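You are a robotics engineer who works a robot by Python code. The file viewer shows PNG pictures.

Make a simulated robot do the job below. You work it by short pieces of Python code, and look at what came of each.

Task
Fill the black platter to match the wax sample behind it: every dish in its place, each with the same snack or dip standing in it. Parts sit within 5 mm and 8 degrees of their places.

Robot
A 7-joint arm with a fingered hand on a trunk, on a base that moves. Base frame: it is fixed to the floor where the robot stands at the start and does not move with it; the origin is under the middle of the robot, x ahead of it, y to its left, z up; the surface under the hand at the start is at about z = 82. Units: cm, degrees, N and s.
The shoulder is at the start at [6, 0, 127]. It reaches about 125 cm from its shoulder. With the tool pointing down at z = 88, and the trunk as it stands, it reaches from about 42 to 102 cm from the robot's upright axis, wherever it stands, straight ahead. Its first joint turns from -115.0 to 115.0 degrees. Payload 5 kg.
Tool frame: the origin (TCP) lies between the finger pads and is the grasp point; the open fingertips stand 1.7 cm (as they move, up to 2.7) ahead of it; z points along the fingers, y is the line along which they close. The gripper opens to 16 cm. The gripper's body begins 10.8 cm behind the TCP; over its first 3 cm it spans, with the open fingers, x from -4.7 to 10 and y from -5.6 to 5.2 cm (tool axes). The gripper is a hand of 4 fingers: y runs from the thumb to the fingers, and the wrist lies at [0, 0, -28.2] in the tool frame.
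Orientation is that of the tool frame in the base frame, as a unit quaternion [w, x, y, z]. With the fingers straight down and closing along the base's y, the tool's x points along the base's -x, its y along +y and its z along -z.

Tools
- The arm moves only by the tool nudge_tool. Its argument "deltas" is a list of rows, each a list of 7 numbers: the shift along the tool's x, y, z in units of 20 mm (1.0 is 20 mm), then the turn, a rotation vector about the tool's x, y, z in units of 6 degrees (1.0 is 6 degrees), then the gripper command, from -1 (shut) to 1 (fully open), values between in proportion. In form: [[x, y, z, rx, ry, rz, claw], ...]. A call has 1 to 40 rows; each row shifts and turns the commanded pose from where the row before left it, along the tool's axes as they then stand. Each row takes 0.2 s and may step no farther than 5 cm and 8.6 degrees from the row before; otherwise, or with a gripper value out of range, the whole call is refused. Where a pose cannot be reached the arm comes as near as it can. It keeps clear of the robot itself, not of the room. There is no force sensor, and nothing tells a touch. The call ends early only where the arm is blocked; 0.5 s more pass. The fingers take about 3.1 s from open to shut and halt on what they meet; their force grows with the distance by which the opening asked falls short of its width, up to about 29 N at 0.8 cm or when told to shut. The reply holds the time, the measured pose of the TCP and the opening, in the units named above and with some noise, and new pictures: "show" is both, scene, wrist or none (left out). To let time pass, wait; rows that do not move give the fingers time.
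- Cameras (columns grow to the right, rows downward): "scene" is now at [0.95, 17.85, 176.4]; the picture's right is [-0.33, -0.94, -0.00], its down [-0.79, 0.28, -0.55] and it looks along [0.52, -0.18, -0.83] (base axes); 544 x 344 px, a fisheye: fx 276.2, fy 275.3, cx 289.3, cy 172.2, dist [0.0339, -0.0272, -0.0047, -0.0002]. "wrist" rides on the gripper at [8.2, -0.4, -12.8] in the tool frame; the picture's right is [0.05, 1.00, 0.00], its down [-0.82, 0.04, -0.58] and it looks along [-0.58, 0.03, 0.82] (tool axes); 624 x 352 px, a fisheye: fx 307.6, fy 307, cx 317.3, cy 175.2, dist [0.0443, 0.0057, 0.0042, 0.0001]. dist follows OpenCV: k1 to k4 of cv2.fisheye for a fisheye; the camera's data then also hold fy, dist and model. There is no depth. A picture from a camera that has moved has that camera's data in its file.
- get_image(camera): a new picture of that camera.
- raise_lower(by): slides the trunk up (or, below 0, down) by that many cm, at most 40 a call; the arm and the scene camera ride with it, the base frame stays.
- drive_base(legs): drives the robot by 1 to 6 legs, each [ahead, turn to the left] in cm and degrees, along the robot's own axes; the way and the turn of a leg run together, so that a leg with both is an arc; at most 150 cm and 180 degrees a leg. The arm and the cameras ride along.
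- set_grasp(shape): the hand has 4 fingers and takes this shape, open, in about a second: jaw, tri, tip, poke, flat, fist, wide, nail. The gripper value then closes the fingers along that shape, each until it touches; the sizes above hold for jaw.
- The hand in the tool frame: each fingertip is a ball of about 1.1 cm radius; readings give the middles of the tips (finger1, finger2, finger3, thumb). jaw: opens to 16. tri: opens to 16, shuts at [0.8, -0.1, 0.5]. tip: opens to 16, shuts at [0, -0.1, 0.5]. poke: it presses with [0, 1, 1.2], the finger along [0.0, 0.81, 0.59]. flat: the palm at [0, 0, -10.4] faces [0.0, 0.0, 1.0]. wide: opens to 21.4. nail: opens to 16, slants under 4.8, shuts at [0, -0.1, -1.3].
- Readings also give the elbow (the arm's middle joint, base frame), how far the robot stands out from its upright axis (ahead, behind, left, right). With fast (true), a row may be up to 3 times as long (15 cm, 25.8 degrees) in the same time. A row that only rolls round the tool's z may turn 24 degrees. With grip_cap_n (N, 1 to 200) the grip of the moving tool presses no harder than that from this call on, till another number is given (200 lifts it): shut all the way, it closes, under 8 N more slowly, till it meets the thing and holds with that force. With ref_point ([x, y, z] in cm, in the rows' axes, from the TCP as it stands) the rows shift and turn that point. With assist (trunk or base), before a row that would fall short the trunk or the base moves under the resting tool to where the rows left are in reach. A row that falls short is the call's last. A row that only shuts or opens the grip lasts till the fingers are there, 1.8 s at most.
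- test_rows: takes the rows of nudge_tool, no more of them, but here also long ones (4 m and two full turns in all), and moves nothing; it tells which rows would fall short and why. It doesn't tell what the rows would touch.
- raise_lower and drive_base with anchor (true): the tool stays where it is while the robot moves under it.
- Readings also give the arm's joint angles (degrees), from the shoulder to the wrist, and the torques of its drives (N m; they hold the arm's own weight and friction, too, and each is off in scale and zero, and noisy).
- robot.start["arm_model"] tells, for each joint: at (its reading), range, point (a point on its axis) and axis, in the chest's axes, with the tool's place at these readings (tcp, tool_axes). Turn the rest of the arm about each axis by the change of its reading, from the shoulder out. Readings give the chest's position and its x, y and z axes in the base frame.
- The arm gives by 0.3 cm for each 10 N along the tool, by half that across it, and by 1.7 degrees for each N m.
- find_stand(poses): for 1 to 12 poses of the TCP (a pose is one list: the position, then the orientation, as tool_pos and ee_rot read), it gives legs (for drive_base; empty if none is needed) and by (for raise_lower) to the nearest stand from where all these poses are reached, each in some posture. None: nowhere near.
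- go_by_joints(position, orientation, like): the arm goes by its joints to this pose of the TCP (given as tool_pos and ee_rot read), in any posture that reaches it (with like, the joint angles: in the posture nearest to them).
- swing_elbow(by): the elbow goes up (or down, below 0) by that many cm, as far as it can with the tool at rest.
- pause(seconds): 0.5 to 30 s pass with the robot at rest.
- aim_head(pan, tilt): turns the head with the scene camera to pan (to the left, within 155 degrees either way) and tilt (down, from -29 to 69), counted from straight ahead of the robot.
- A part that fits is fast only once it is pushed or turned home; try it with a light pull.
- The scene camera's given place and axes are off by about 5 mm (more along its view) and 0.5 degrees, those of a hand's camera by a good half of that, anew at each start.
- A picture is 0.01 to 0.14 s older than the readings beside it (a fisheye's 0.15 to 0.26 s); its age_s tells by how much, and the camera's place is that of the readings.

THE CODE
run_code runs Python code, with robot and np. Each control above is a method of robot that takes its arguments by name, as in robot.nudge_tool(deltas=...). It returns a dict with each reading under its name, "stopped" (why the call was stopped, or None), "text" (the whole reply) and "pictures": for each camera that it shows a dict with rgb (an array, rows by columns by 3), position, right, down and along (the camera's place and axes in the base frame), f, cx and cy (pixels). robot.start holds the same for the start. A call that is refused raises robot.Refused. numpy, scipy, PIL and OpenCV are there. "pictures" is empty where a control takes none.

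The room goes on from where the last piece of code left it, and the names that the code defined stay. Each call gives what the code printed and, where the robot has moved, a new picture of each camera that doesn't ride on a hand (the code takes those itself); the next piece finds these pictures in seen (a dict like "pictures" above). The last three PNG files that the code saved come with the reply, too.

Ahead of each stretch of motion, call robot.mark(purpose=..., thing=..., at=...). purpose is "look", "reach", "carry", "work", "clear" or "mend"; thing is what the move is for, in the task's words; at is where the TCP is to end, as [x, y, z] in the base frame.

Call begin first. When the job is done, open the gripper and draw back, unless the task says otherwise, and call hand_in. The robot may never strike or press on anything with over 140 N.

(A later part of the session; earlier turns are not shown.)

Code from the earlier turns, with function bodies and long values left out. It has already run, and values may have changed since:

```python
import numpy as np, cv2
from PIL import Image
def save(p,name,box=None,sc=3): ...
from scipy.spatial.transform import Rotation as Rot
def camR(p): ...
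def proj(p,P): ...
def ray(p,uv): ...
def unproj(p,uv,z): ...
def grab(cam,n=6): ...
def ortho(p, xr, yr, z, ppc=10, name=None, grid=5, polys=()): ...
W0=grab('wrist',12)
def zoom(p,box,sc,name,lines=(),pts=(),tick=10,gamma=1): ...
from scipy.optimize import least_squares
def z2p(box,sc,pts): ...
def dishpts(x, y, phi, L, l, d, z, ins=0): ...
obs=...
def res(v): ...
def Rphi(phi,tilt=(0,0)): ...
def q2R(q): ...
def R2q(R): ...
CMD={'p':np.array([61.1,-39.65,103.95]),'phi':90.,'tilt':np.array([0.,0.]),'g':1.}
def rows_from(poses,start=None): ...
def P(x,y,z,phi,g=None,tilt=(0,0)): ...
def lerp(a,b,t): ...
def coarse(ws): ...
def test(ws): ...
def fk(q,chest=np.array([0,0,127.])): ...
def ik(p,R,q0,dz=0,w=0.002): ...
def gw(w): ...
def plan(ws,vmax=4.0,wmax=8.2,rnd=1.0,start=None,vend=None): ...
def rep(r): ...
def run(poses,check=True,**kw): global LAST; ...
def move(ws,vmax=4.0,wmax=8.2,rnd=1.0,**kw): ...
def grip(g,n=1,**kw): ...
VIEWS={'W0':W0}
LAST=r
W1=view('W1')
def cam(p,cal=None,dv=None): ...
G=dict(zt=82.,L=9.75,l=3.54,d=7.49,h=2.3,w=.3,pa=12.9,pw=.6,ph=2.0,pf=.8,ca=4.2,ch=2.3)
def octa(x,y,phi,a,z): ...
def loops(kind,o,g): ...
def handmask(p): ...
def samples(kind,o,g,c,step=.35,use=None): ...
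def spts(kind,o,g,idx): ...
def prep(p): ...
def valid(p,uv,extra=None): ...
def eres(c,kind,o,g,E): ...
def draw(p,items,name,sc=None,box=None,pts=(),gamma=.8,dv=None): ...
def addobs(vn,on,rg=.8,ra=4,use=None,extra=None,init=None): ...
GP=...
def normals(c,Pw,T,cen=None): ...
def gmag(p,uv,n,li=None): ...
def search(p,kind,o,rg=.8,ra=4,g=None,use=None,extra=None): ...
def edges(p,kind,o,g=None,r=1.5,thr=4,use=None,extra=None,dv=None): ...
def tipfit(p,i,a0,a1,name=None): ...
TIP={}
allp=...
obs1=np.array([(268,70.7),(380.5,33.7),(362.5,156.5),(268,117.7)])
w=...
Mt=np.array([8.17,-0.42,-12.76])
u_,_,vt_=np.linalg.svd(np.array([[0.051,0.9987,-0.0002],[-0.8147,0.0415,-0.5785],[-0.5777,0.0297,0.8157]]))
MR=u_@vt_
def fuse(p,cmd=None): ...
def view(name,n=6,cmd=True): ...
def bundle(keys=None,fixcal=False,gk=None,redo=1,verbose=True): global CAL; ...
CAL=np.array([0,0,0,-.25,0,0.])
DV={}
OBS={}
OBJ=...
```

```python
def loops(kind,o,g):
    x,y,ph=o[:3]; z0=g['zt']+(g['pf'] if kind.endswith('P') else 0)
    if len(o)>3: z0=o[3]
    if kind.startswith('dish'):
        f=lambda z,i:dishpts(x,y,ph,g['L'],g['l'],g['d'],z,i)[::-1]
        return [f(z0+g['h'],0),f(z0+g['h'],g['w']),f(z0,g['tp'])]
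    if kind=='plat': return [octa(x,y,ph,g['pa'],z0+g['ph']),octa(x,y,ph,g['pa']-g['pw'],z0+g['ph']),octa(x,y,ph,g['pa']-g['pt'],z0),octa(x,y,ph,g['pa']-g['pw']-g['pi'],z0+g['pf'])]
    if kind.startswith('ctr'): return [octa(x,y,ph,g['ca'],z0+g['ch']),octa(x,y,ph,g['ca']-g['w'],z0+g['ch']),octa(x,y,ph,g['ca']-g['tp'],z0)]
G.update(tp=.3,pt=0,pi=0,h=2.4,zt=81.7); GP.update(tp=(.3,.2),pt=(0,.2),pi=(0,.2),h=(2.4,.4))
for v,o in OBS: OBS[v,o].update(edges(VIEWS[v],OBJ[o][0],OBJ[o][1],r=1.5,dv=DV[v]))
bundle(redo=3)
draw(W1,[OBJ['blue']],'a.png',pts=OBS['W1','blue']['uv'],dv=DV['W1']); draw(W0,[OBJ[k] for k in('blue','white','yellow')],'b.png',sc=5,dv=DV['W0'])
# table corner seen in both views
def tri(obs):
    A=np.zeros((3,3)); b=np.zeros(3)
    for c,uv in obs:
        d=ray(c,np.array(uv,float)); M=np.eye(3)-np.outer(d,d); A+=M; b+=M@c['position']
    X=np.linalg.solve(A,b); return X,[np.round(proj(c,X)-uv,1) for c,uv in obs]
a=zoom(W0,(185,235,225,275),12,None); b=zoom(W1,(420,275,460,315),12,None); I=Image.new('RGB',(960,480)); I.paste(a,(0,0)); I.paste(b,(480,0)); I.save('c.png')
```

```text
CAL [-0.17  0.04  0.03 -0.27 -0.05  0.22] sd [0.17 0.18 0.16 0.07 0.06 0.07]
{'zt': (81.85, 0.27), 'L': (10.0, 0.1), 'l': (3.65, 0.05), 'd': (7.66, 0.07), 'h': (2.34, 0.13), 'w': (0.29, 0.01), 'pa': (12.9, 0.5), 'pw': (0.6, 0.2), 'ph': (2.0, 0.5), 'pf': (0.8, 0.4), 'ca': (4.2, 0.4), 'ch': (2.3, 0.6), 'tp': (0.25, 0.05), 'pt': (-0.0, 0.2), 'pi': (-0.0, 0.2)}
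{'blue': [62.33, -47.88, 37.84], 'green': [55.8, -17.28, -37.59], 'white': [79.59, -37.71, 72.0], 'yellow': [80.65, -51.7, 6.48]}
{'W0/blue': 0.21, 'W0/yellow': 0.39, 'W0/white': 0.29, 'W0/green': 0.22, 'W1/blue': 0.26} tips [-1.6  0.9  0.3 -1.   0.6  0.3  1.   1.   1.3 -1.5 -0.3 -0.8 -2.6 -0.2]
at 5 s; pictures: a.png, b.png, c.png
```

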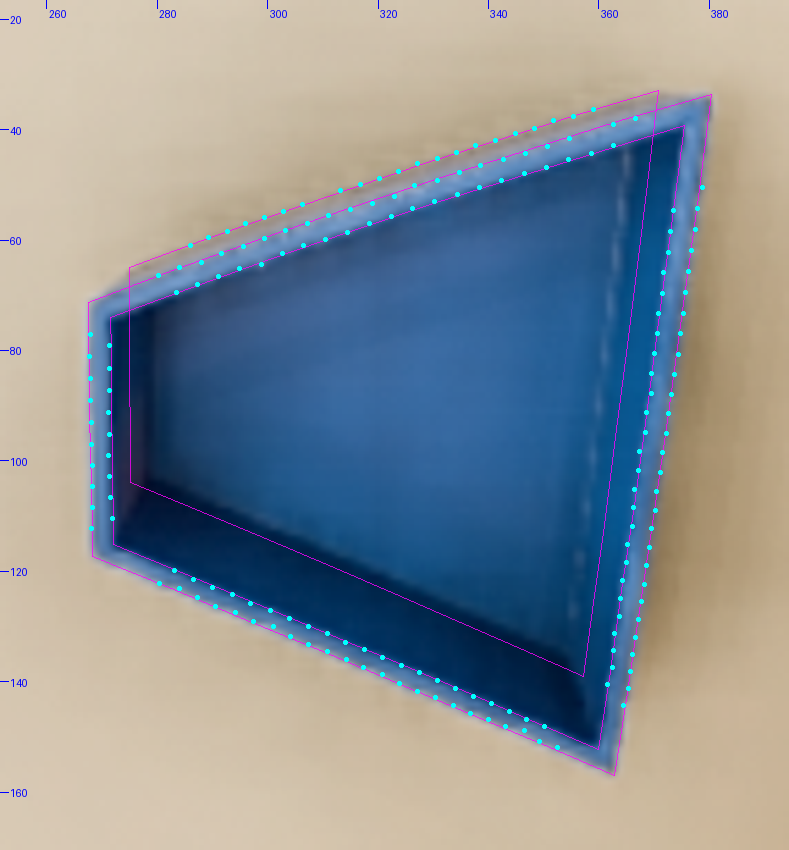

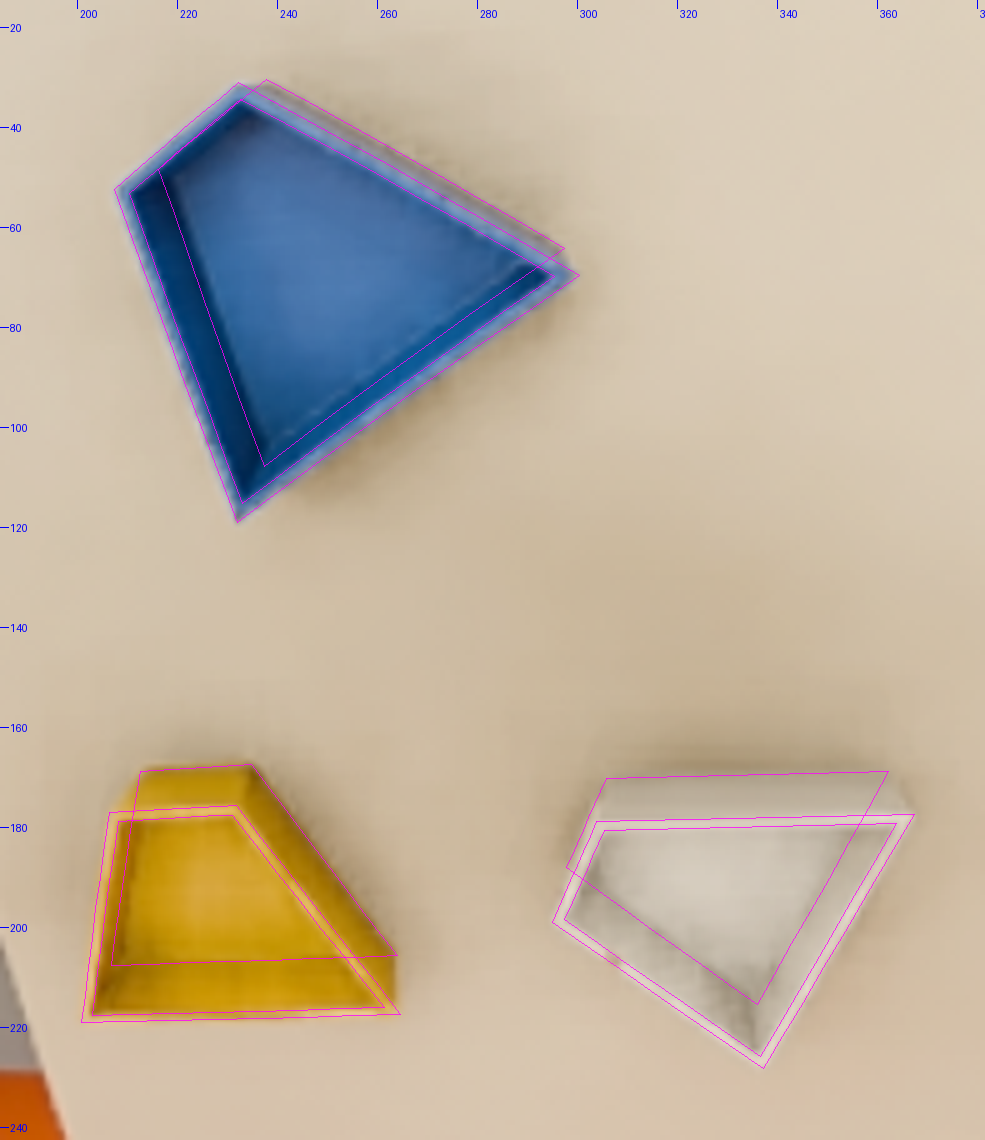

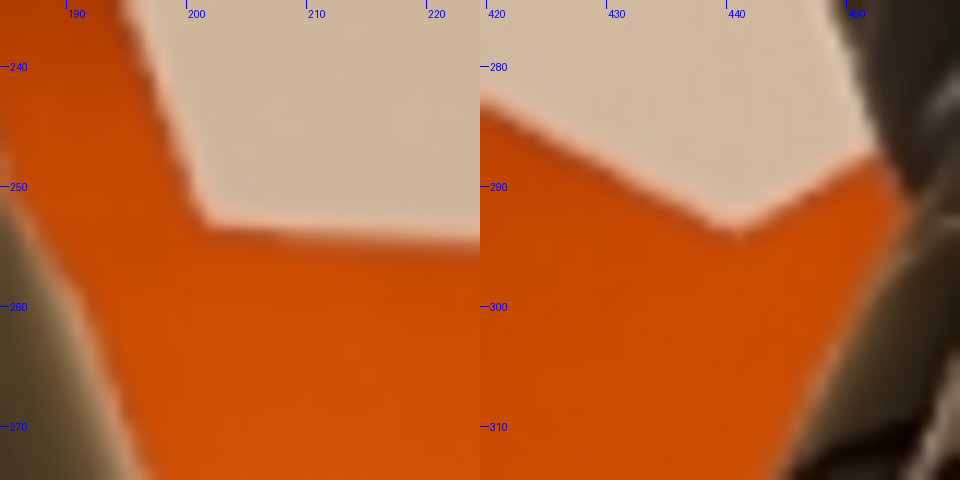

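```python
print(tri([(cam(W0,None,DV['W0']),(201.2,253.6)),(cam(W1,None,DV['W1']),(440.8,294.2))]))
TILT=(-1.7,0)
o=OBJ['blue'][1]
r=move([P(o[0],o[1],84.5,o[2],gw(9.4),TILT)],vmax=3)
W2=view('W2'); addobs('W2','blue'); bundle(keys=None,redo=2)
draw(W2,[OBJ['blue']],'a.png',box=(130,40,520,280),dv=DV['W2'])
t,R=W2['tool']; print((t+W2['tips']@R.T).round(2))
```

```text
(array([ 96.61947578, -59.28094838,  81.57315759]), [array([0.3, 0.1]), array([-0.4,  0.1])])
t 6.1 stop None pos [62.39, -47.79, 84.42] err [ 0.06  0.09 -0.08] rot err [-0.16  0.02  0.05] w 9.39 
  tips [[3.05, 5.76, 0.72], [0.05, 5.7, 0.73], [-2.92, 5.67, 0.68], [-0.03, -5.89, 0.37]] 
  q [43.3, 70.3, 3.6, 82.0, -4.1, 27.3, -76.4]
W2 blue [ 62.28 -47.89  37.54] 177
CAL [-0.07 -0.    0.01 -0.25 -0.02  0.24] sd [0.15 0.17 0.16 0.06 0.05 0.07]
{'zt': (82.05, 0.18), 'L': (9.91, 0.06), 'l': (3.62, 0.03), 'd': (7.6, 0.04), 'h': (2.32, 0.13), 'w': (0.28, 0.01), 'pa': (12.9, 0.5), 'pw': (0.6, 0.2), 'ph': (2.0, 0.5), 'pf': (0.8, 0.4), 'ca': (4.2, 0.4), 'ch': (2.3, 0.6), 'tp': (0.24, 0.05), 'pt': (-0.0, 0.2), 'pi': (0.0, 0.2)}
{'blue': [62.24, -47.82, 37.79], 'green': [55.75, -17.42, -37.58], 'white': [79.37, -37.73, 71.99], 'yellow': [80.43, -51.62, 6.5]}
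{'W0/blue': 0.2, 'W0/yellow': 0.4, 'W0/white': 0.31, 'W0/green': 0.22, 'W1/blue': 0.23, 'W2/blue': 0.28} tips [-1.6  0.9  0.3 -1.   0.4  0.2  1.   0.9  1.3 -1.5 -0.3 -0.7 -2.8 -0.3]
[[ 65.05 -41.86  83.89]
 [ 66.85 -44.26  83.88]
 [ 68.65 -46.62  83.93]
 [ 57.75 -51.45  83.91]]
at 6 s; pictures: scene, a.png
```

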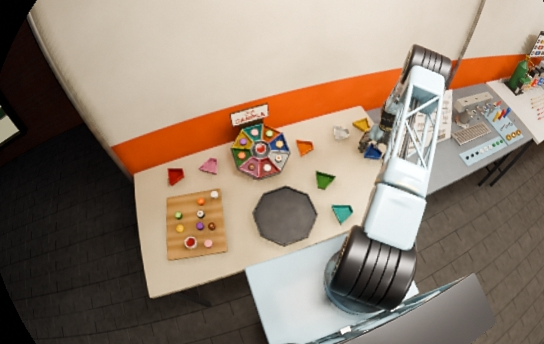

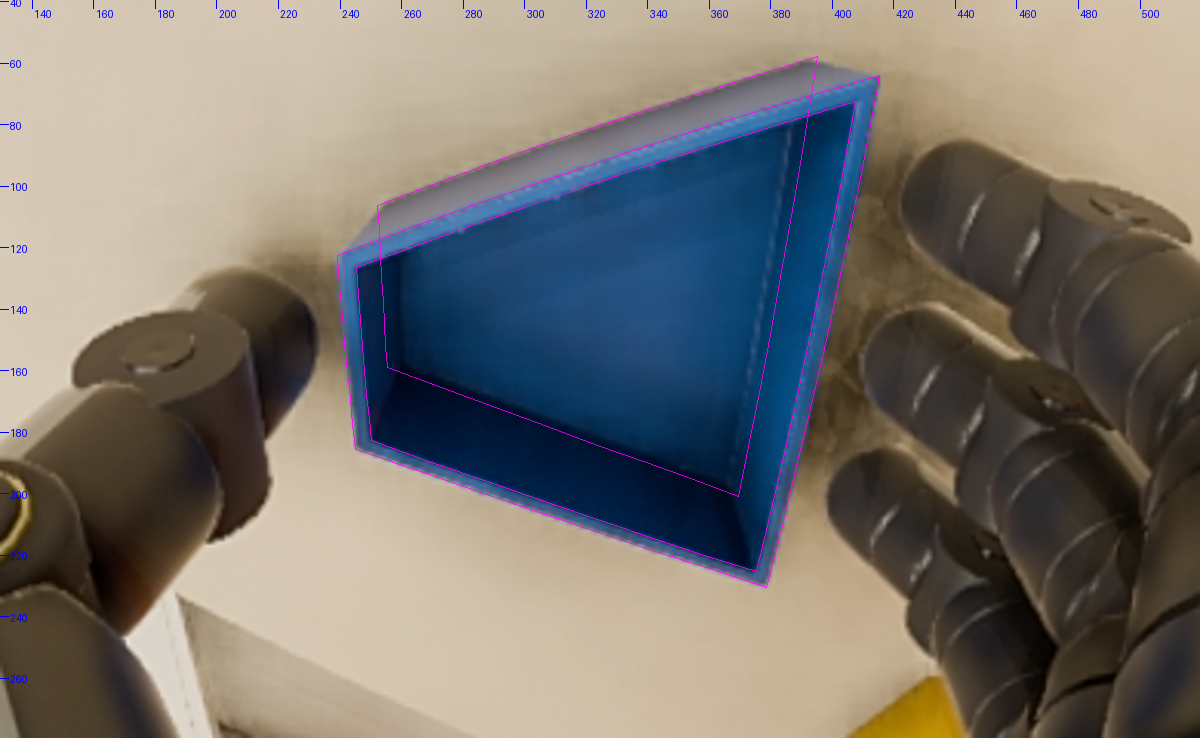

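```python
r=grip(-1,1,grip_cap_n=12)
W3=view('W3'); o3=search(W3,'dish',OBJ['blue'][1]); print(o3)
draw(W3,[('dish',o3)],'a.png',box=(130,40,520,280))
t,R=W3['tool']; print((t+W3['tips']@R.T).round(2))
```

```text
t 7.8 stop None pos [62.44, -47.77, 84.43] err [ 0.11  0.11 -0.07] rot err [-0.26  0.07  0.1 ] w 7.02 
  tips [[2.92, 4.46, 0.54], [-0.06, 4.5, 0.63], [-2.96, 4.52, 0.57], [0.07, -4.95, 0.35]] 
  q [43.3, 70.3, 3.6, 82.0, -4.1, 27.3, -76.4]
[ 62.29832169 -47.90247452  37.79034635]
[[ 64.13 -42.75  84.03]
 [ 65.99 -45.07  83.94]
 [ 67.79 -47.35  84.01]
 [ 58.46 -50.79  83.97]]
at 8 s; pictures: scene, a.png
```

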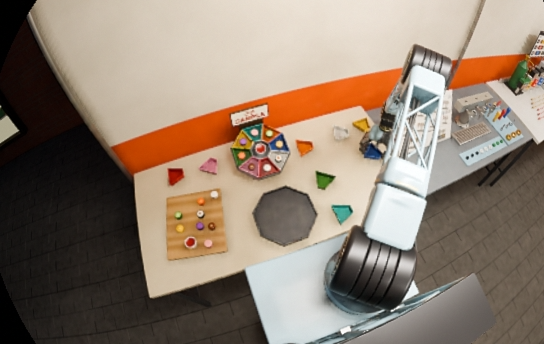

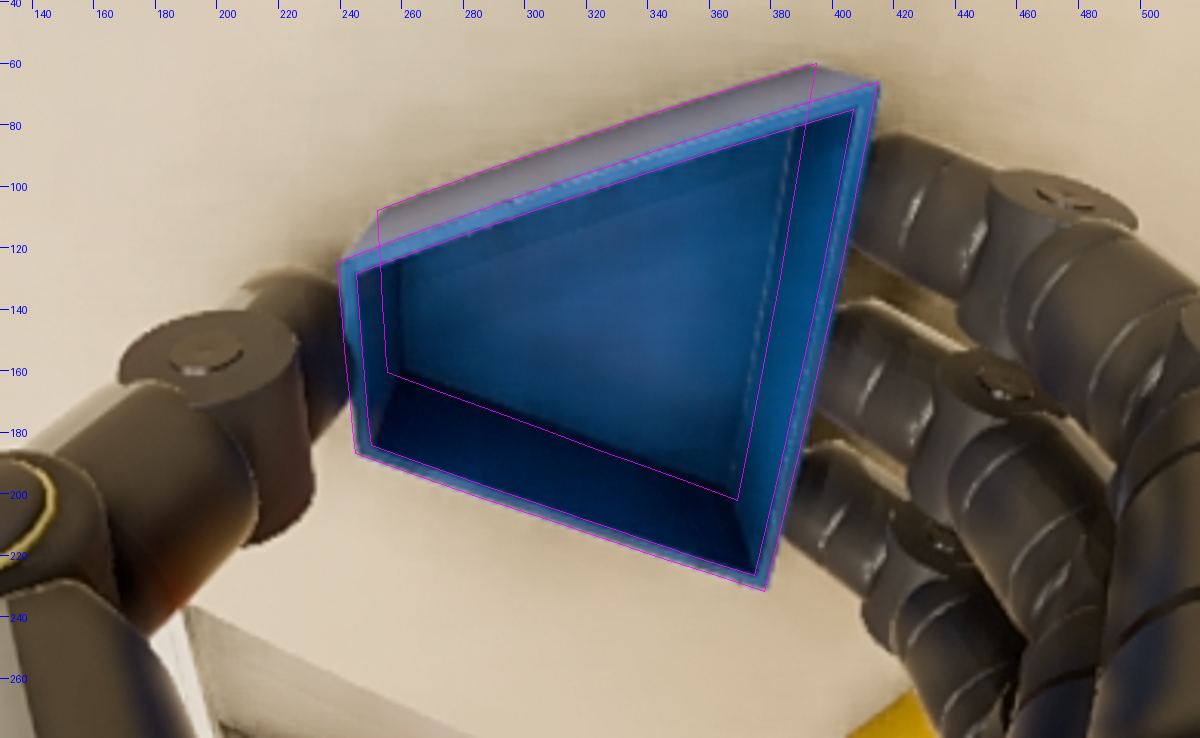

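```python
robot.mark(purpose='carry',thing='blue dish',at=[46.3,-4.3,85.5])
c=CMD['p']
r=move([P(c[0],c[1],89,CMD['phi'],-1,TILT),P(55,-30,94,-20,-1,TILT),P(46.3,-4.3,94,-88.5,-1,TILT)],rnd=1.6)
W4=view('W4'); save(W4,'w.png',None,2.2)
S1=grab('scene',8); ortho(S1,(25,100),(-65,65),82,11,'so.png')
```

```text
t 12.1 stop None pos [46.33, -4.13, 93.93] err [ 0.03  0.17 -0.07] rot err [0.1  0.03 0.33] w 7.0 
  tips [[2.92, 4.46, 0.54], [-0.06, 4.5, 0.63], [-2.96, 4.52, 0.57], [0.07, -4.95, 0.35]] 
  q [18.8, 50.3, 14.4, 136.5, 63.8, -14.0, 15.5]
at 12 s; pictures: scene, w.png, so.png
```

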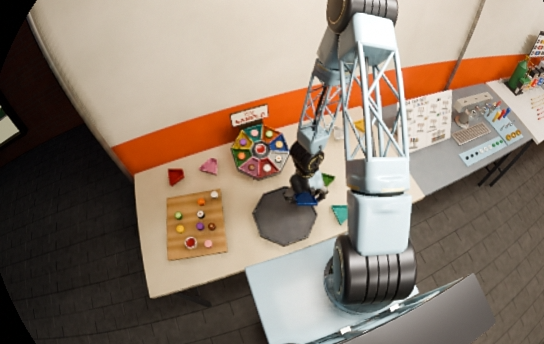

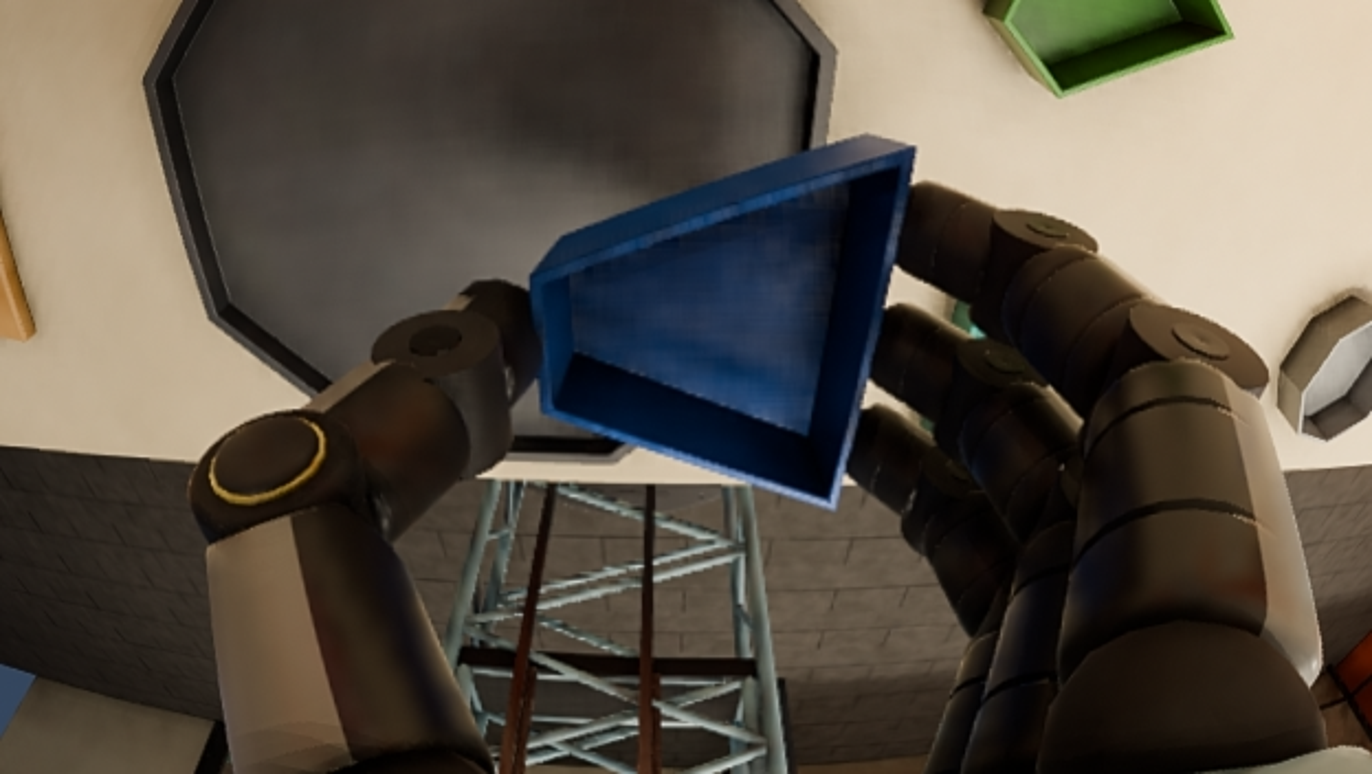

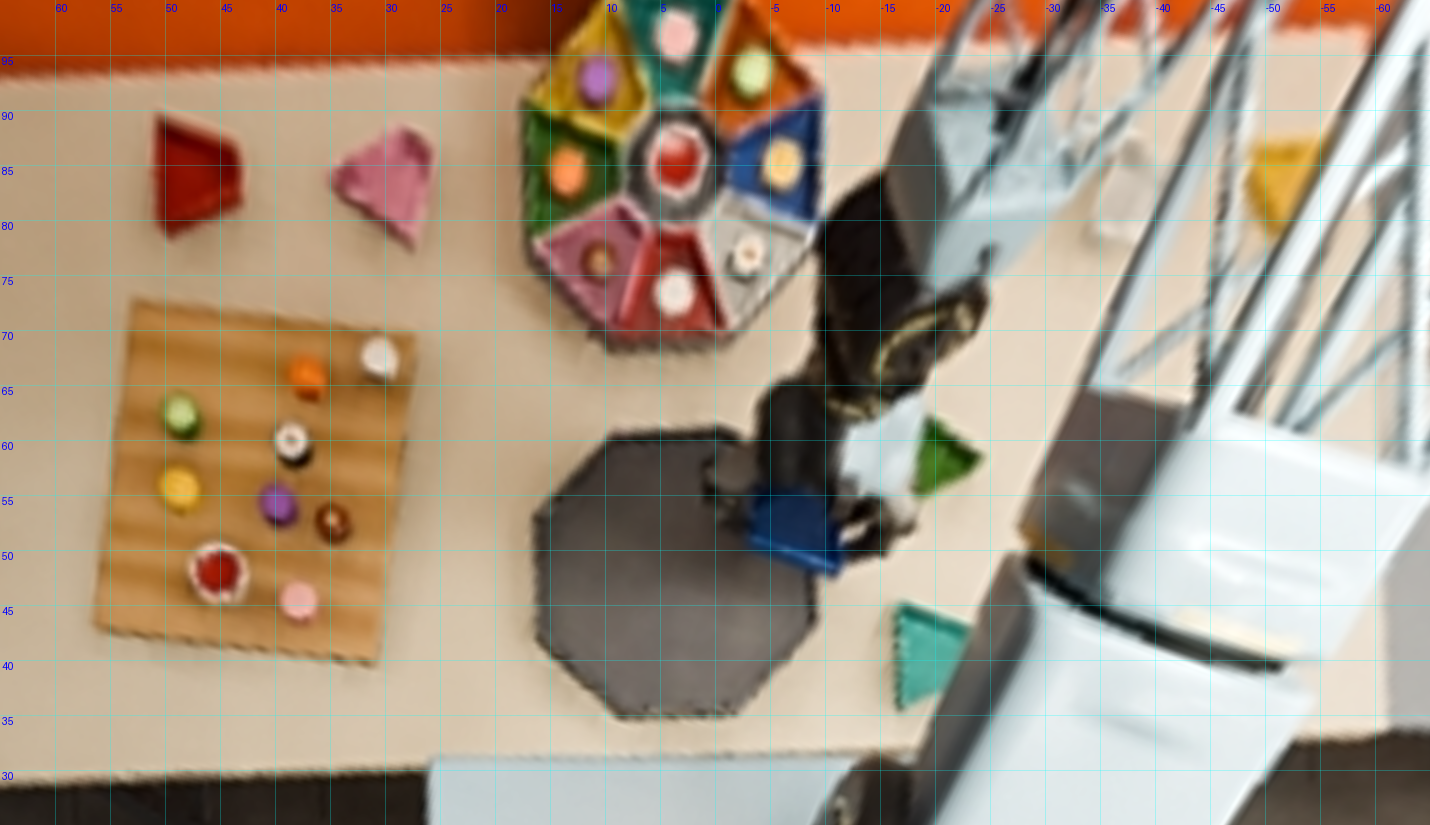

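```python
def heldpts(v,g,idx,tool):
    # v: shift (3) and rotvec (deg) of the dish's top middle, in the level frame of the hand
    Pw,T=spts('dish',np.array([0,0,0,-g['h']]),g,idx); Rl=Rot.from_rotvec(np.radians(v[3:])).as_matrix()
    Pl=Pw@Rl.T+v[:3]; Tl=T@Rl.T
    B=tool[1]@Rphi(0,TILT).T
    return tool[0]+Pl@B.T,Tl@B.T
def held(p,v0=None,name=None,free=(0,1,2,3,4,5)):
    prep(p); c=cam(p); v=np.array([0,0,-.1,0,0,0.] if v0 is None else v0,float); free=list(free)
    idx=np.array([(li,e,s) for li in(0,1) for e in range(4) for s in np.linspace(.1,.9,25)])
    for r in(4,2.5,1.5,1.2):
        Pw,T=heldpts(v,G,idx,p['tool']); uv,n=normals(c,Pw,T,Pw.mean(0))
        s=np.arange(-r,r+.01,.1); m=gmag(p,uv[None]+s[:,None,None]*n[None],n,idx[:,0]); j=m.argmax(0); ok=(j>0)&(j<len(s)-1)&(m.max(0)>2.)
        e=uv+s[j][:,None]*n
        def rf(x):
            w=v.copy(); w[free]=x
            return np.r_[((proj(c,heldpts(w,G,idx,p['tool'])[0])-e)*n).sum(1)[ok],w[3:5]*.3]
        f=least_squares(rf,v[free],loss='cauchy',f_scale=.5); v[free]=f.x
    print('held: along,across,up',v[:3].round(2),'roll,pitch,yaw',v[3:].round(2),'n',ok.sum(),'med',np.median(abs(f.fun)).round(2))
    if name: zoom(p,(210,40,450,250),4,name,[proj(c,heldpts(v,G,np.array([(li,e,s) for s in np.linspace(0,1,8)]),p['tool'])[0]) for li in(0,1,2) for e in range(4)],gamma=.6,tick=0)
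    return v
def heldmask(p,v,grow=5):
    idx=np.array([(li,e,s) for li in(0,2) for e in range(4) for s in np.linspace(0,1,6)])
    uv=proj(cam(p),heldpts(v,G,idx,p['tool'])[0]); m=np.zeros(p['rgb'].shape[:2],np.uint8); cv2.fillConvexPoly(m,cv2.convexHull(uv.astype(np.int32)),1)
    return cv2.dilate(m,np.ones((2*grow+1,2*grow+1),np.uint8))
v2=held(W2); v3=held(W3); hv=held(W4,v3,'a.png'); hm=heldmask(W4,hv)
OBJ['plat']=['plat',np.array([46.1,3.9,1.5])]; G.update(pa=12.7,ph=1.9,pw=.55); GP.update(pa=(12.7,.5))
o=addobs('W4','plat',use=(0,1),extra=hm); OBJ['plat'][1]=o; addobs('W0','plat',use=(0,1)); addobs('W4','green',extra=hm)
OBS['W4','plat']['use']=None; OBS['W0','plat']['use']=None
bundle(redo=3)
draw(W4,[OBJ['plat']],'b.png',box=(55,0,400,220),dv=DV['W4'],gamma=.55,pts=OBS['W4','plat']['uv']); zoom(W4,(560,115,624,215),8,'c.png',gamma=.7)
```

```text
held: along,across,up [-0.14  0.09 -0.07] roll,pitch,yaw [ 0.21 -0.59 -0.01] n 195 med 0.21
held: along,across,up [-0.12  0.03  0.  ] roll,pitch,yaw [ 0.5  -0.41  0.05] n 184 med 0.21
held: along,across,up [-0.05  0.06  0.06] roll,pitch,yaw [ 0.15  0.59 -0.16] n 177 med 0.2
W4 plat [46.28  4.17  2.2 ] 145
W0 plat [46.23  3.87  1.8 ] 94
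W4 green [ 55.83 -17.31 -37.58] 63
CAL [-0.06  0.04  0.12 -0.27 -0.02  0.25] sd [0.11 0.11 0.11 0.05 0.04 0.06]
{'zt': (82.0, 0.14), 'L': (9.9, 0.04), 'l': (3.62, 0.03), 'd': (7.59, 0.03), 'h': (2.36, 0.11), 'w': (0.28, 0.01), 'pa': (12.75, 0.07), 'pw': (0.59, 0.02), 'ph': (1.81, 0.12), 'pf': (0.81, 0.15), 'ca': (4.2, 0.4), 'ch': (2.3, 0.6), 'tp': (0.25, 0.04), 'pt': (-0.06, 0.09), 'pi': (0.05, 0.08)}
{'blue': [62.24, -47.81, 37.7], 'green': [55.79, -17.39, -37.64], 'plat': [46.25, 4.19, 2.02], 'white': [79.4, -37.73, 71.88], 'yellow': [80.42, -51.63, 6.42]}
{'W0/blue': 0.19, 'W0/yellow': 0.4, 'W0/white': 0.3, 'W0/green': 0.24, 'W1/blue': 0.23, 'W2/blue': 0.28, 'W4/plat': 0.2, 'W0/plat': 0.17, 'W4/green': 0.38} tips [-1.6  0.6  0.4 -1.3  0.3  0.6  1.   0.7  1.4 -1.7 -0.2 -0.9 -2.9 -0. ]
at 12 s; pictures: a.png, b.png, c.png
```

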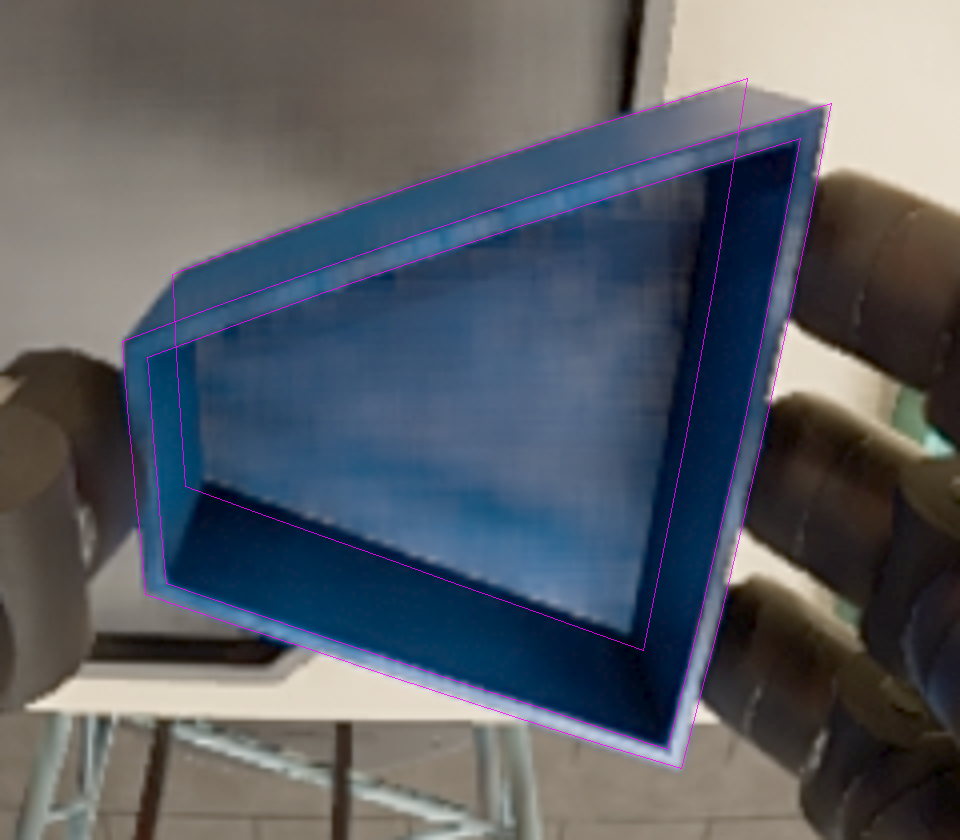

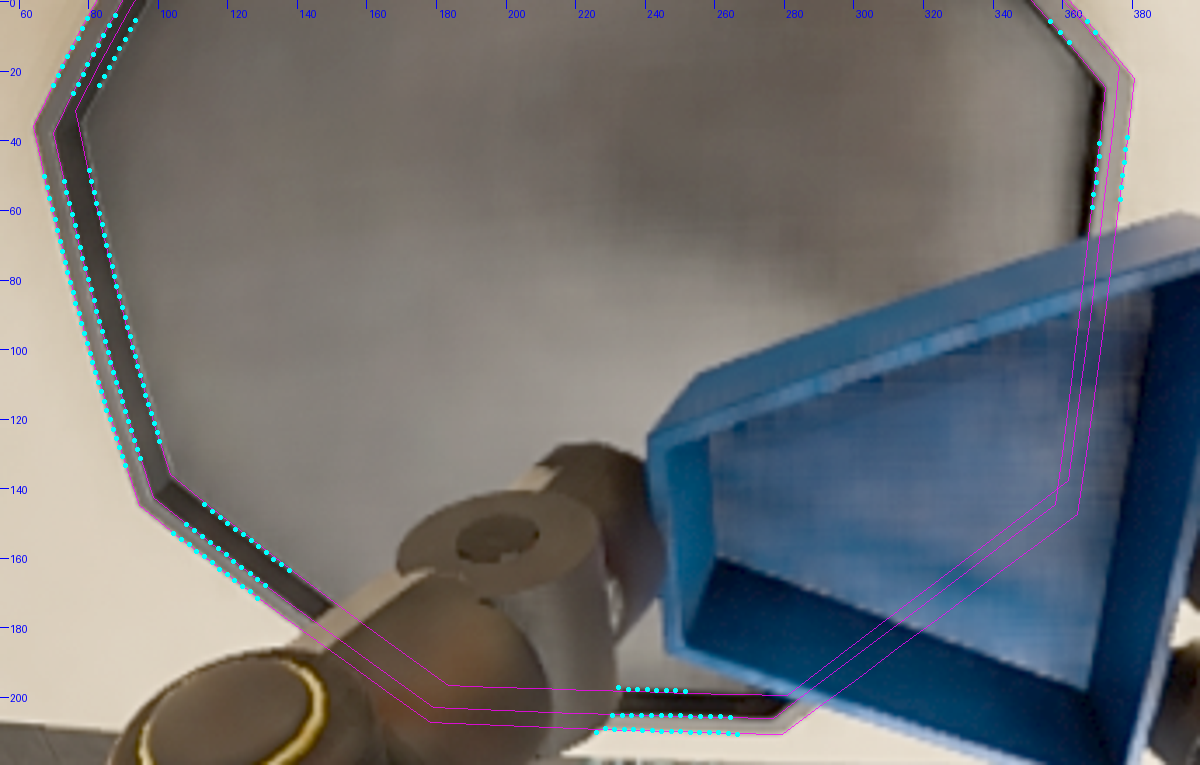

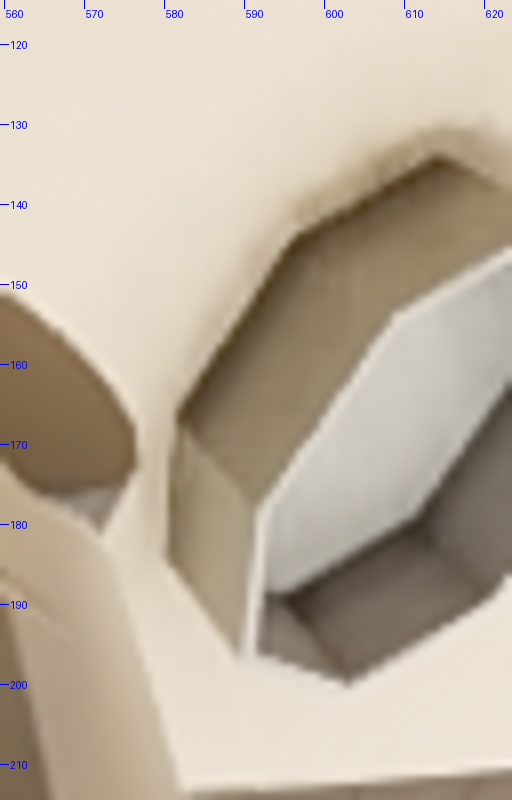

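```python
c=cam(W4,None,DV['W4'])
top=np.array([(608.7,153.3),(591.2,177.7),(589.5,196.5),(603,200.3),(621.5,188.7)]); bot=np.array([(614,133.7),(596,144),(581.5,166),(580,184)])
print(unproj(c,top,84.4).round(2)); print(unproj(c,bot,82).round(2))
B=unproj(c,bot,82)
def rf(v):
    T=proj(c,octa(v[0],v[1],v[2],v[3],82+v[4])); Bm=proj(c,octa(v[0],v[1],v[2],v[3]-v[5],82))
    return np.r_[np.concatenate([T[np.linalg.norm(T-q,axis=1).argmin()]-q for q in top]),np.concatenate([Bm[np.linalg.norm(Bm-q,axis=1).argmin()]-q for q in bot]),(v[5]-.25)/.1]
best=min((least_squares(rf,[42,-41,a,4.2,2.4,.25]) for a in range(0,45,8)),key=lambda f:f.cost); print(best.x.round(2),best.fun.round(1))
```

```text
[[ 43.85 -38.77  84.4 ]
 [ 40.27 -38.    84.4 ]
 [ 37.39 -40.05  84.4 ]
 [ 36.81 -43.76  84.4 ]
 [ 38.88 -46.56  84.4 ]]
[[ 45.53 -41.57  82.  ]
 [ 43.71 -38.92  82.  ]
 [ 40.38 -38.34  82.  ]
 [ 37.61 -40.16  82.  ]]
[ 41.35 -42.57  35.31   4.3    2.43   0.27] [-0.6  0.2  0.5 -0.2  0.4  0.1 -0.5  0.1 -0.1  0.2  0.4 -0.5 -0.3  0.2
 -0.2  0.   0.5 -0.2  0.2]
at 12 s; pictures: none, as the robot has not moved
```

```python
OBJ['ctr']=['ctr',np.array([41.35,-42.57,35.3])]; G.update(ca=4.3,ch=2.4); GP.update(ca=(4.3,.1),ch=(2.4,.15))
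SLOT=dict(blue=-90,white=-135,orange=-45,teal=0,yellow=45,green=90,pink=135,red=180); RAD=8.38
def nt(ph): n=np.array([np.cos(np.radians(ph)),np.sin(np.radians(ph))]); return n,np.array([-n[1],n[0]])
def slot(nm,rad=None):
    pl=OBJ['plat'][1]; ph=pl[2]+SLOT[nm]; return np.r_[pl[:2]+(rad or RAD)*nt(ph)[0],ph]
def heldworld(p,v):
    t,R=p['tool']; B=R@Rphi(0,TILT).T; c=t+B@v[:3]; n=B@Rot.from_rotvec(np.radians(v[3:])).as_matrix()@[1,0,0]
    return c,np.degrees(np.arctan2(n[1],n[0]))
s=slot('blue'); n,t=nt(s[2]); tg=s[:2]+.08*n-.05*t
r=move([P(*tg,86.7,s[2],-1,TILT)],vmax=2.5)
W5=view('W5'); hv=held(W5,hv); hm=heldmask(W5,hv); o=addobs('W5','plat',extra=hm,rg=.4,ra=2); print(heldworld(W5,hv),s)
draw(W5,[('plat',o)],'b.png',box=(0,0,624,352),gamma=.55)
```

```text
t 13.5 stop None pos [46.45, -4.28, 86.61] err [-0.05 -0.02 -0.09] rot err [ 0.21 -0.08 -0.07] w 7.0 
  tips [[2.92, 4.46, 0.54], [-0.06, 4.5, 0.63], [-2.96, 4.52, 0.57], [0.07, -4.95, 0.35]] 
  q [23.5, 61.8, 18.0, 131.8, 54.4, -21.4, 20.7]
held: along,across,up [-0.06  0.03  0.03] roll,pitch,yaw [ 0.5   0.02 -0.23] n 187 med 0.29
W5 plat [46.64  3.88  1.62] 243
(array([46.48804966, -4.18949142, 86.65747075]), np.float64(-88.30072425056582)) [ 46.54620408  -4.18082503 -87.97621594]
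at 13 s; pictures: scene, b.png
```

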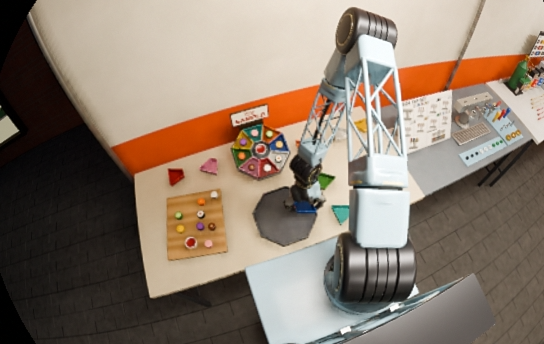

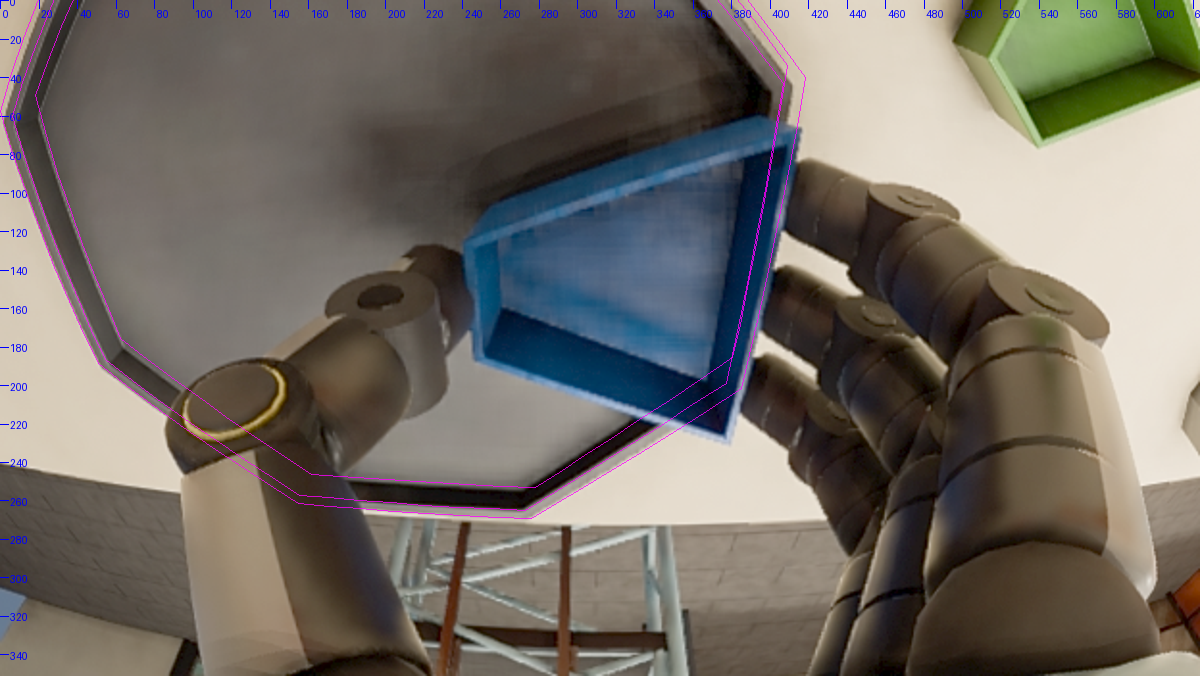

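```python
def pol(kind,idx):
    li=idx[:,0]
    if kind=='plat': return np.where(li==3,-1,1)
    return np.where(li==1,1,0)
def gmag(p,uv,n,sg=None):
    u=uv.astype(np.float32).reshape(-1,uv.shape[-2],2)
    gx=cv2.remap(p['gx'],u[...,0],u[...,1],cv2.INTER_CUBIC); gy=cv2.remap(p['gy'],u[...,0],u[...,1],cv2.INTER_CUBIC)
    v=gx*n[None,:,0:1]+gy*n[None,:,1:2]; m=np.linalg.norm(v,axis=-1)
    if sg is not None: m=np.where(sg[None]*v.sum(-1)<0,0,m)
    return m
def search(p,kind,o,rg=.8,ra=4,g=None,use=None,extra=None):
    g=g or G; prep(p); c=cam(p); o=np.array(o,float); idx=samples(kind,o,g,c,.6,use)
    Pw,T=spts(kind,o,g,idx); uv,n=normals(c,Pw,T,o); ok=valid(p,uv,extra); idx=idx[ok]; n=n[ok]; li=pol(kind,idx)
    wt=np.where(idx[:,0]==(0 if kind=='plat' else 1),2.,np.where(idx[:,0]<2,1,.4))
    for st,sa,r1,r2 in((.07,1.,rg,ra),(.02,.3,.1,1.2)):
        best=(-1,None); dx=np.arange(-r1,r1+1e-6,st); D=np.array([[a,b,0] for a in dx for b in dx])
        for a in np.arange(-r2,r2+1e-6,sa):
            o2=o.copy(); o2[2]+=a; Pw,T=spts(kind,o2,g,idx); sc=np.sqrt(gmag(p,proj(c,Pw[None]+D[:,None]),n,li))@wt; j=sc.argmax()
            if sc[j]>best[0]: o3=o2.copy(); o3[:2]+=D[j,:2]; best=(sc[j],o3)
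        o=best[1]
    return o
def edges(p,kind,o,g=None,r=1.5,thr=4,use=None,extra=None,dv=None):
    g=g or G; prep(p); c=cam(p,None,dv); idx=samples(kind,o,g,c,.35,use); Pw,T=spts(kind,o,g,idx); uv,n=normals(c,Pw,T,o)
    s=np.arange(-r,r+.01,.1); m=gmag(p,uv[None]+s[:,None,None]*n[None],n,pol(kind,idx)); j=m.argmax(0)
    ok=valid(p,uv,extra)&(j>0)&(j<len(s)-1)&(m.max(0)>thr)
    return dict(idx=idx[ok],uv=(uv+s[j][:,None]*n)[ok],n=n[ok],wt=(np.minimum(1,m.max(0)/15)*np.where(idx[:,0]==2,.5,1))[ok])
_held=held
def held(p,v0=None,name=None,free=(0,1,2,3,4,5)):
    prep(p); c=cam(p); v=np.array([0,0,-.1,0,0,0.] if v0 is None else v0,float); free=list(free)
    idx=np.array([(li,e,s) for li in(0,1) for e in range(4) for s in np.linspace(.1,.9,25)])
    for r in(4,2.5,1.5,1.2):
        Pw,T=heldpts(v,G,idx,p['tool']); uv,n=normals(c,Pw,T,Pw.mean(0))
        s=np.arange(-r,r+.01,.1); m=gmag(p,uv[None]+s[:,None,None]*n[None],n,pol('dish',idx)); j=m.argmax(0); ok=(j>0)&(j<len(s)-1)&(m.max(0)>2.)
        e=uv+s[j][:,None]*n
        def rf(x):
            w=v.copy(); w[free]=x
            return np.r_[((proj(c,heldpts(w,G,idx,p['tool'])[0])-e)*n).sum(1)[ok],w[3:5]*.3]
        f=least_squares(rf,v[free],loss='cauchy',f_scale=.5); v[free]=f.x
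    print('held: along,across,up',v[:3].round(2),'roll,pitch,yaw',v[3:].round(2),'n',ok.sum(),'med',np.median(abs(f.fun)).round(2))
    if name: zoom(p,(210,40,450,250),4,name,[proj(c,heldpts(v,G,np.array([(li,e,s) for s in np.linspace(0,1,8)]),p['tool'])[0]) for li in(0,1,2) for e in range(4)],gamma=.6,tick=0)
    return v
OBS['W5','plat']=edges(W5,'plat',OBJ['plat'][1],r=5,thr=15,use=(0,),extra=hm); OBS['W5','plat'].update(use=None,extra=hm)
print(eres(cam(W5),'plat',OBJ['plat'][1],G,OBS['W5','plat']).round(1))
addobs('W5','green',extra=hm)
bundle(redo=3); print({k:v.round(2) for k,v in DV.items()})
draw(W5,[OBJ['plat'],OBJ['green']],'b.png',box=(0,0,624,352),gamma=.55,dv=DV['W5'],sc=2.4)
```

```text
[ 2.7  2.6  2.6  2.5  2.6  2.5  2.5  2.6  2.4  2.3  2.4  2.4  3.2  3.2
  3.2  3.2  3.1  3.1  3.1  3.   3.1  3.   2.9  3.   3.   2.9  3.   2.9
  2.9  2.9  2.8  2.8  2.9  2.8  2.8  2.8  2.8  2.8  2.6  2.8  2.7  2.7
  2.9  2.8  2.8  2.8  2.7  2.7  2.7  2.8  2.7 -3.8  2.5  2.6  2.3  2.4
  2.4  2.5  2.5  2.2  2.2  2.2  2.3  1.5  1.4  1.3  1.2  1.4  1.3  1.4
  1.1  1.3  1.2  1.3  1.4  1.2  1.   1.1  1.3  1.2  1.2  0.8  1.1  1.2
  1.1  1.2 -1.3 -1.3 -1.2 -1.6 -1.7 -1.5]
W5 green [ 55.81 -17.45 -37.94] 82
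CAL [-0.11  0.06  0.11 -0.28 -0.03  0.25] sd [0.09 0.1  0.1  0.04 0.04 0.06]
{'zt': (81.95, 0.13), 'L': (9.88, 0.04), 'l': (3.61, 0.02), 'd': (7.58, 0.02), 'h': (2.41, 0.11), 'w': (0.27, 0.01), 'pa': (12.76, 0.06), 'pw': (0.59, 0.01), 'ph': (1.77, 0.12), 'pf': (0.72, 0.13), 'ca': (4.3, 0.1), 'ch': (2.4, 0.15), 'tp': (0.26, 0.04), 'pt': (-0.05, 0.09), 'pi': (0.04, 0.04)}
{'blue': [62.25, -47.83, 37.72], 'green': [55.79, -17.44, -37.7], 'plat': [46.24, 4.16, 2.0], 'white': [79.39, -37.75, 71.9], 'yellow': [80.44, -51.64, 6.47]}
{'W0/blue': 0.2, 'W0/yellow': 0.41, 'W0/white': 0.31, 'W0/green': 0.25, 'W1/blue': 0.21, 'W2/blue': 0.28, 'W4/plat': 0.21, 'W0/plat': 0.11, 'W4/green': 0.42, 'W5/plat': 0.19, 'W5/green': 0.34} tips [-1.4  0.5  0.6 -1.3  0.4  0.4  1.2  0.6  1.6 -1.8 -0.  -0.9 -2.7 -0.2]
{'W0': array([ 0.01,  0.  , -0.02,  0.03, -0.03,  0.03]), 'W1': array([-0.02, -0.03, -0.01, -0.04,  0.02,  0.  ]), 'W2': array([ 0.  ,  0.01, -0.01,  0.02,  0.02,  0.05]), 'W4': array([ 0.03,  0.06,  0.12,  0.03, -0.01,  0.03]), 'W5': array([-0.06, -0.02, -0.06, -0.05,  0.05, -0.08])}
at 13 s; pictures: b.png
```

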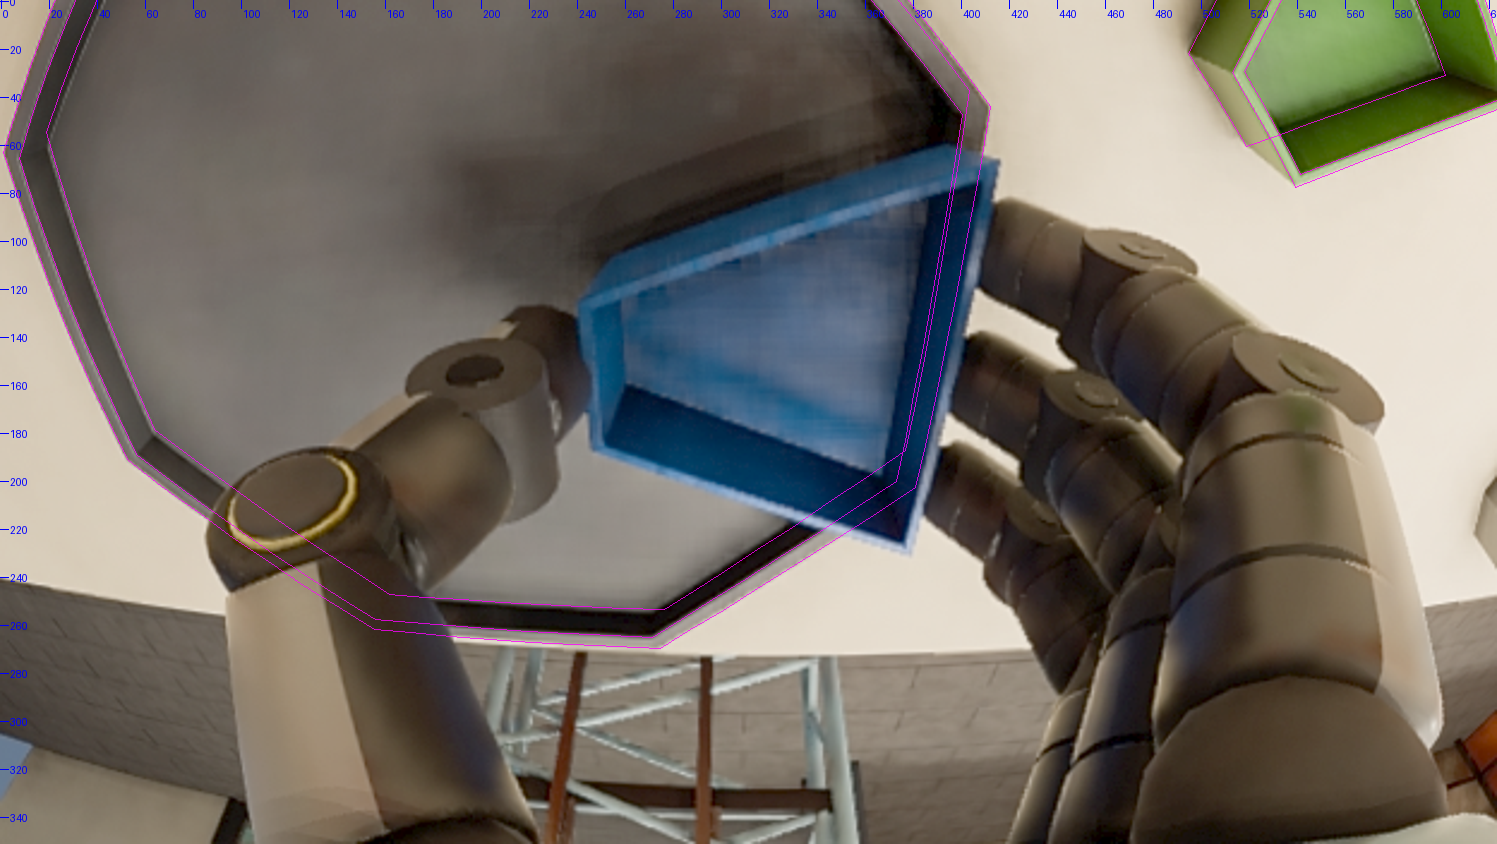

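```python
def truetool(p,dv):
    a=cam(p); b=cam(p,None,dv); D=camR(b).T@camR(a); t,R=p['tool']
    return b['position']+D@(t-a['position']),D@R
def heldworld(p,v,dv=None):
    t,R=p['tool'] if dv is None else truetool(p,dv); B=R@Rphi(0,TILT).T; c=t+B@v[:3]; n=B@Rot.from_rotvec(np.radians(v[3:])).as_matrix()@[1,0,0]
    return c,np.degrees(np.arctan2(n[1],n[0]))
hv=held(W5,hv); c,ph=heldworld(W5,hv,DV['W5']); s=slot('blue'); print(c,ph,s)
tg=CMD['p'][:2]+(s[:2]-c[:2]); ph2=CMD['phi']+(s[2]-ph)*.7
r=move([P(*tg,85.28,ph2,-1,TILT)],vmax=1.0)
W6=view('W6',4); hv6=held(W6,hv); print(heldworld(W6,hv6))
robot.mark(purpose='clear',thing='blue dish',at=[*tg,90])
r=grip(gw(9.0))
W7=view('W7',4); o=search(W7,'dishP',s,.5,3); print('blue',o)
draw(W7,[('dishP',o),OBJ['plat']],'b.png',box=(130,20,520,290),gamma=.55)
```

```text
held: along,across,up [-0.07  0.03  0.04] roll,pitch,yaw [ 0.38  0.08 -0.19] n 188 med 0.29
[46.46911243 -4.12456163 86.76521876] -88.22634640173624 [ 46.53417364  -4.21598316 -87.99937344]
t 14.7 stop None pos [46.59, -4.51, 85.29] err [ 0.03 -0.16  0.01] rot err [-0.02 -0.08  0.11] w 6.99 
  tips [[2.92, 4.46, 0.54], [0.04, 4.38, 0.67], [-3.01, 4.39, 0.53], [0.07, -4.95, 0.35]] 
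  q [23.6, 63.4, 17.8, 130.7, 53.5, -21.9, 20.7]
held: along,across,up [-0.09  0.03  0.05] roll,pitch,yaw [ 0.22 -0.15 -0.08] n 190 med 0.22
(array([46.6324468 , -4.35196189, 85.32327032]), np.float64(-87.79759418519264))
t 16.0 stop None pos [46.59, -4.53, 85.27] err [ 0.03 -0.18 -0.01] rot err [0.1  0.04 0.11] w 8.93 
  tips [[3.01, 5.59, 0.67], [0.04, 5.52, 0.56], [-3.01, 5.49, 0.62], [-0.04, -5.82, 0.32]] 
  q [23.7, 63.4, 17.8, 130.7, 53.4, -21.9, 20.8]
blue [ 46.52417364  -4.38598316 -87.99937344]
at 16 s; pictures: scene, b.png
```

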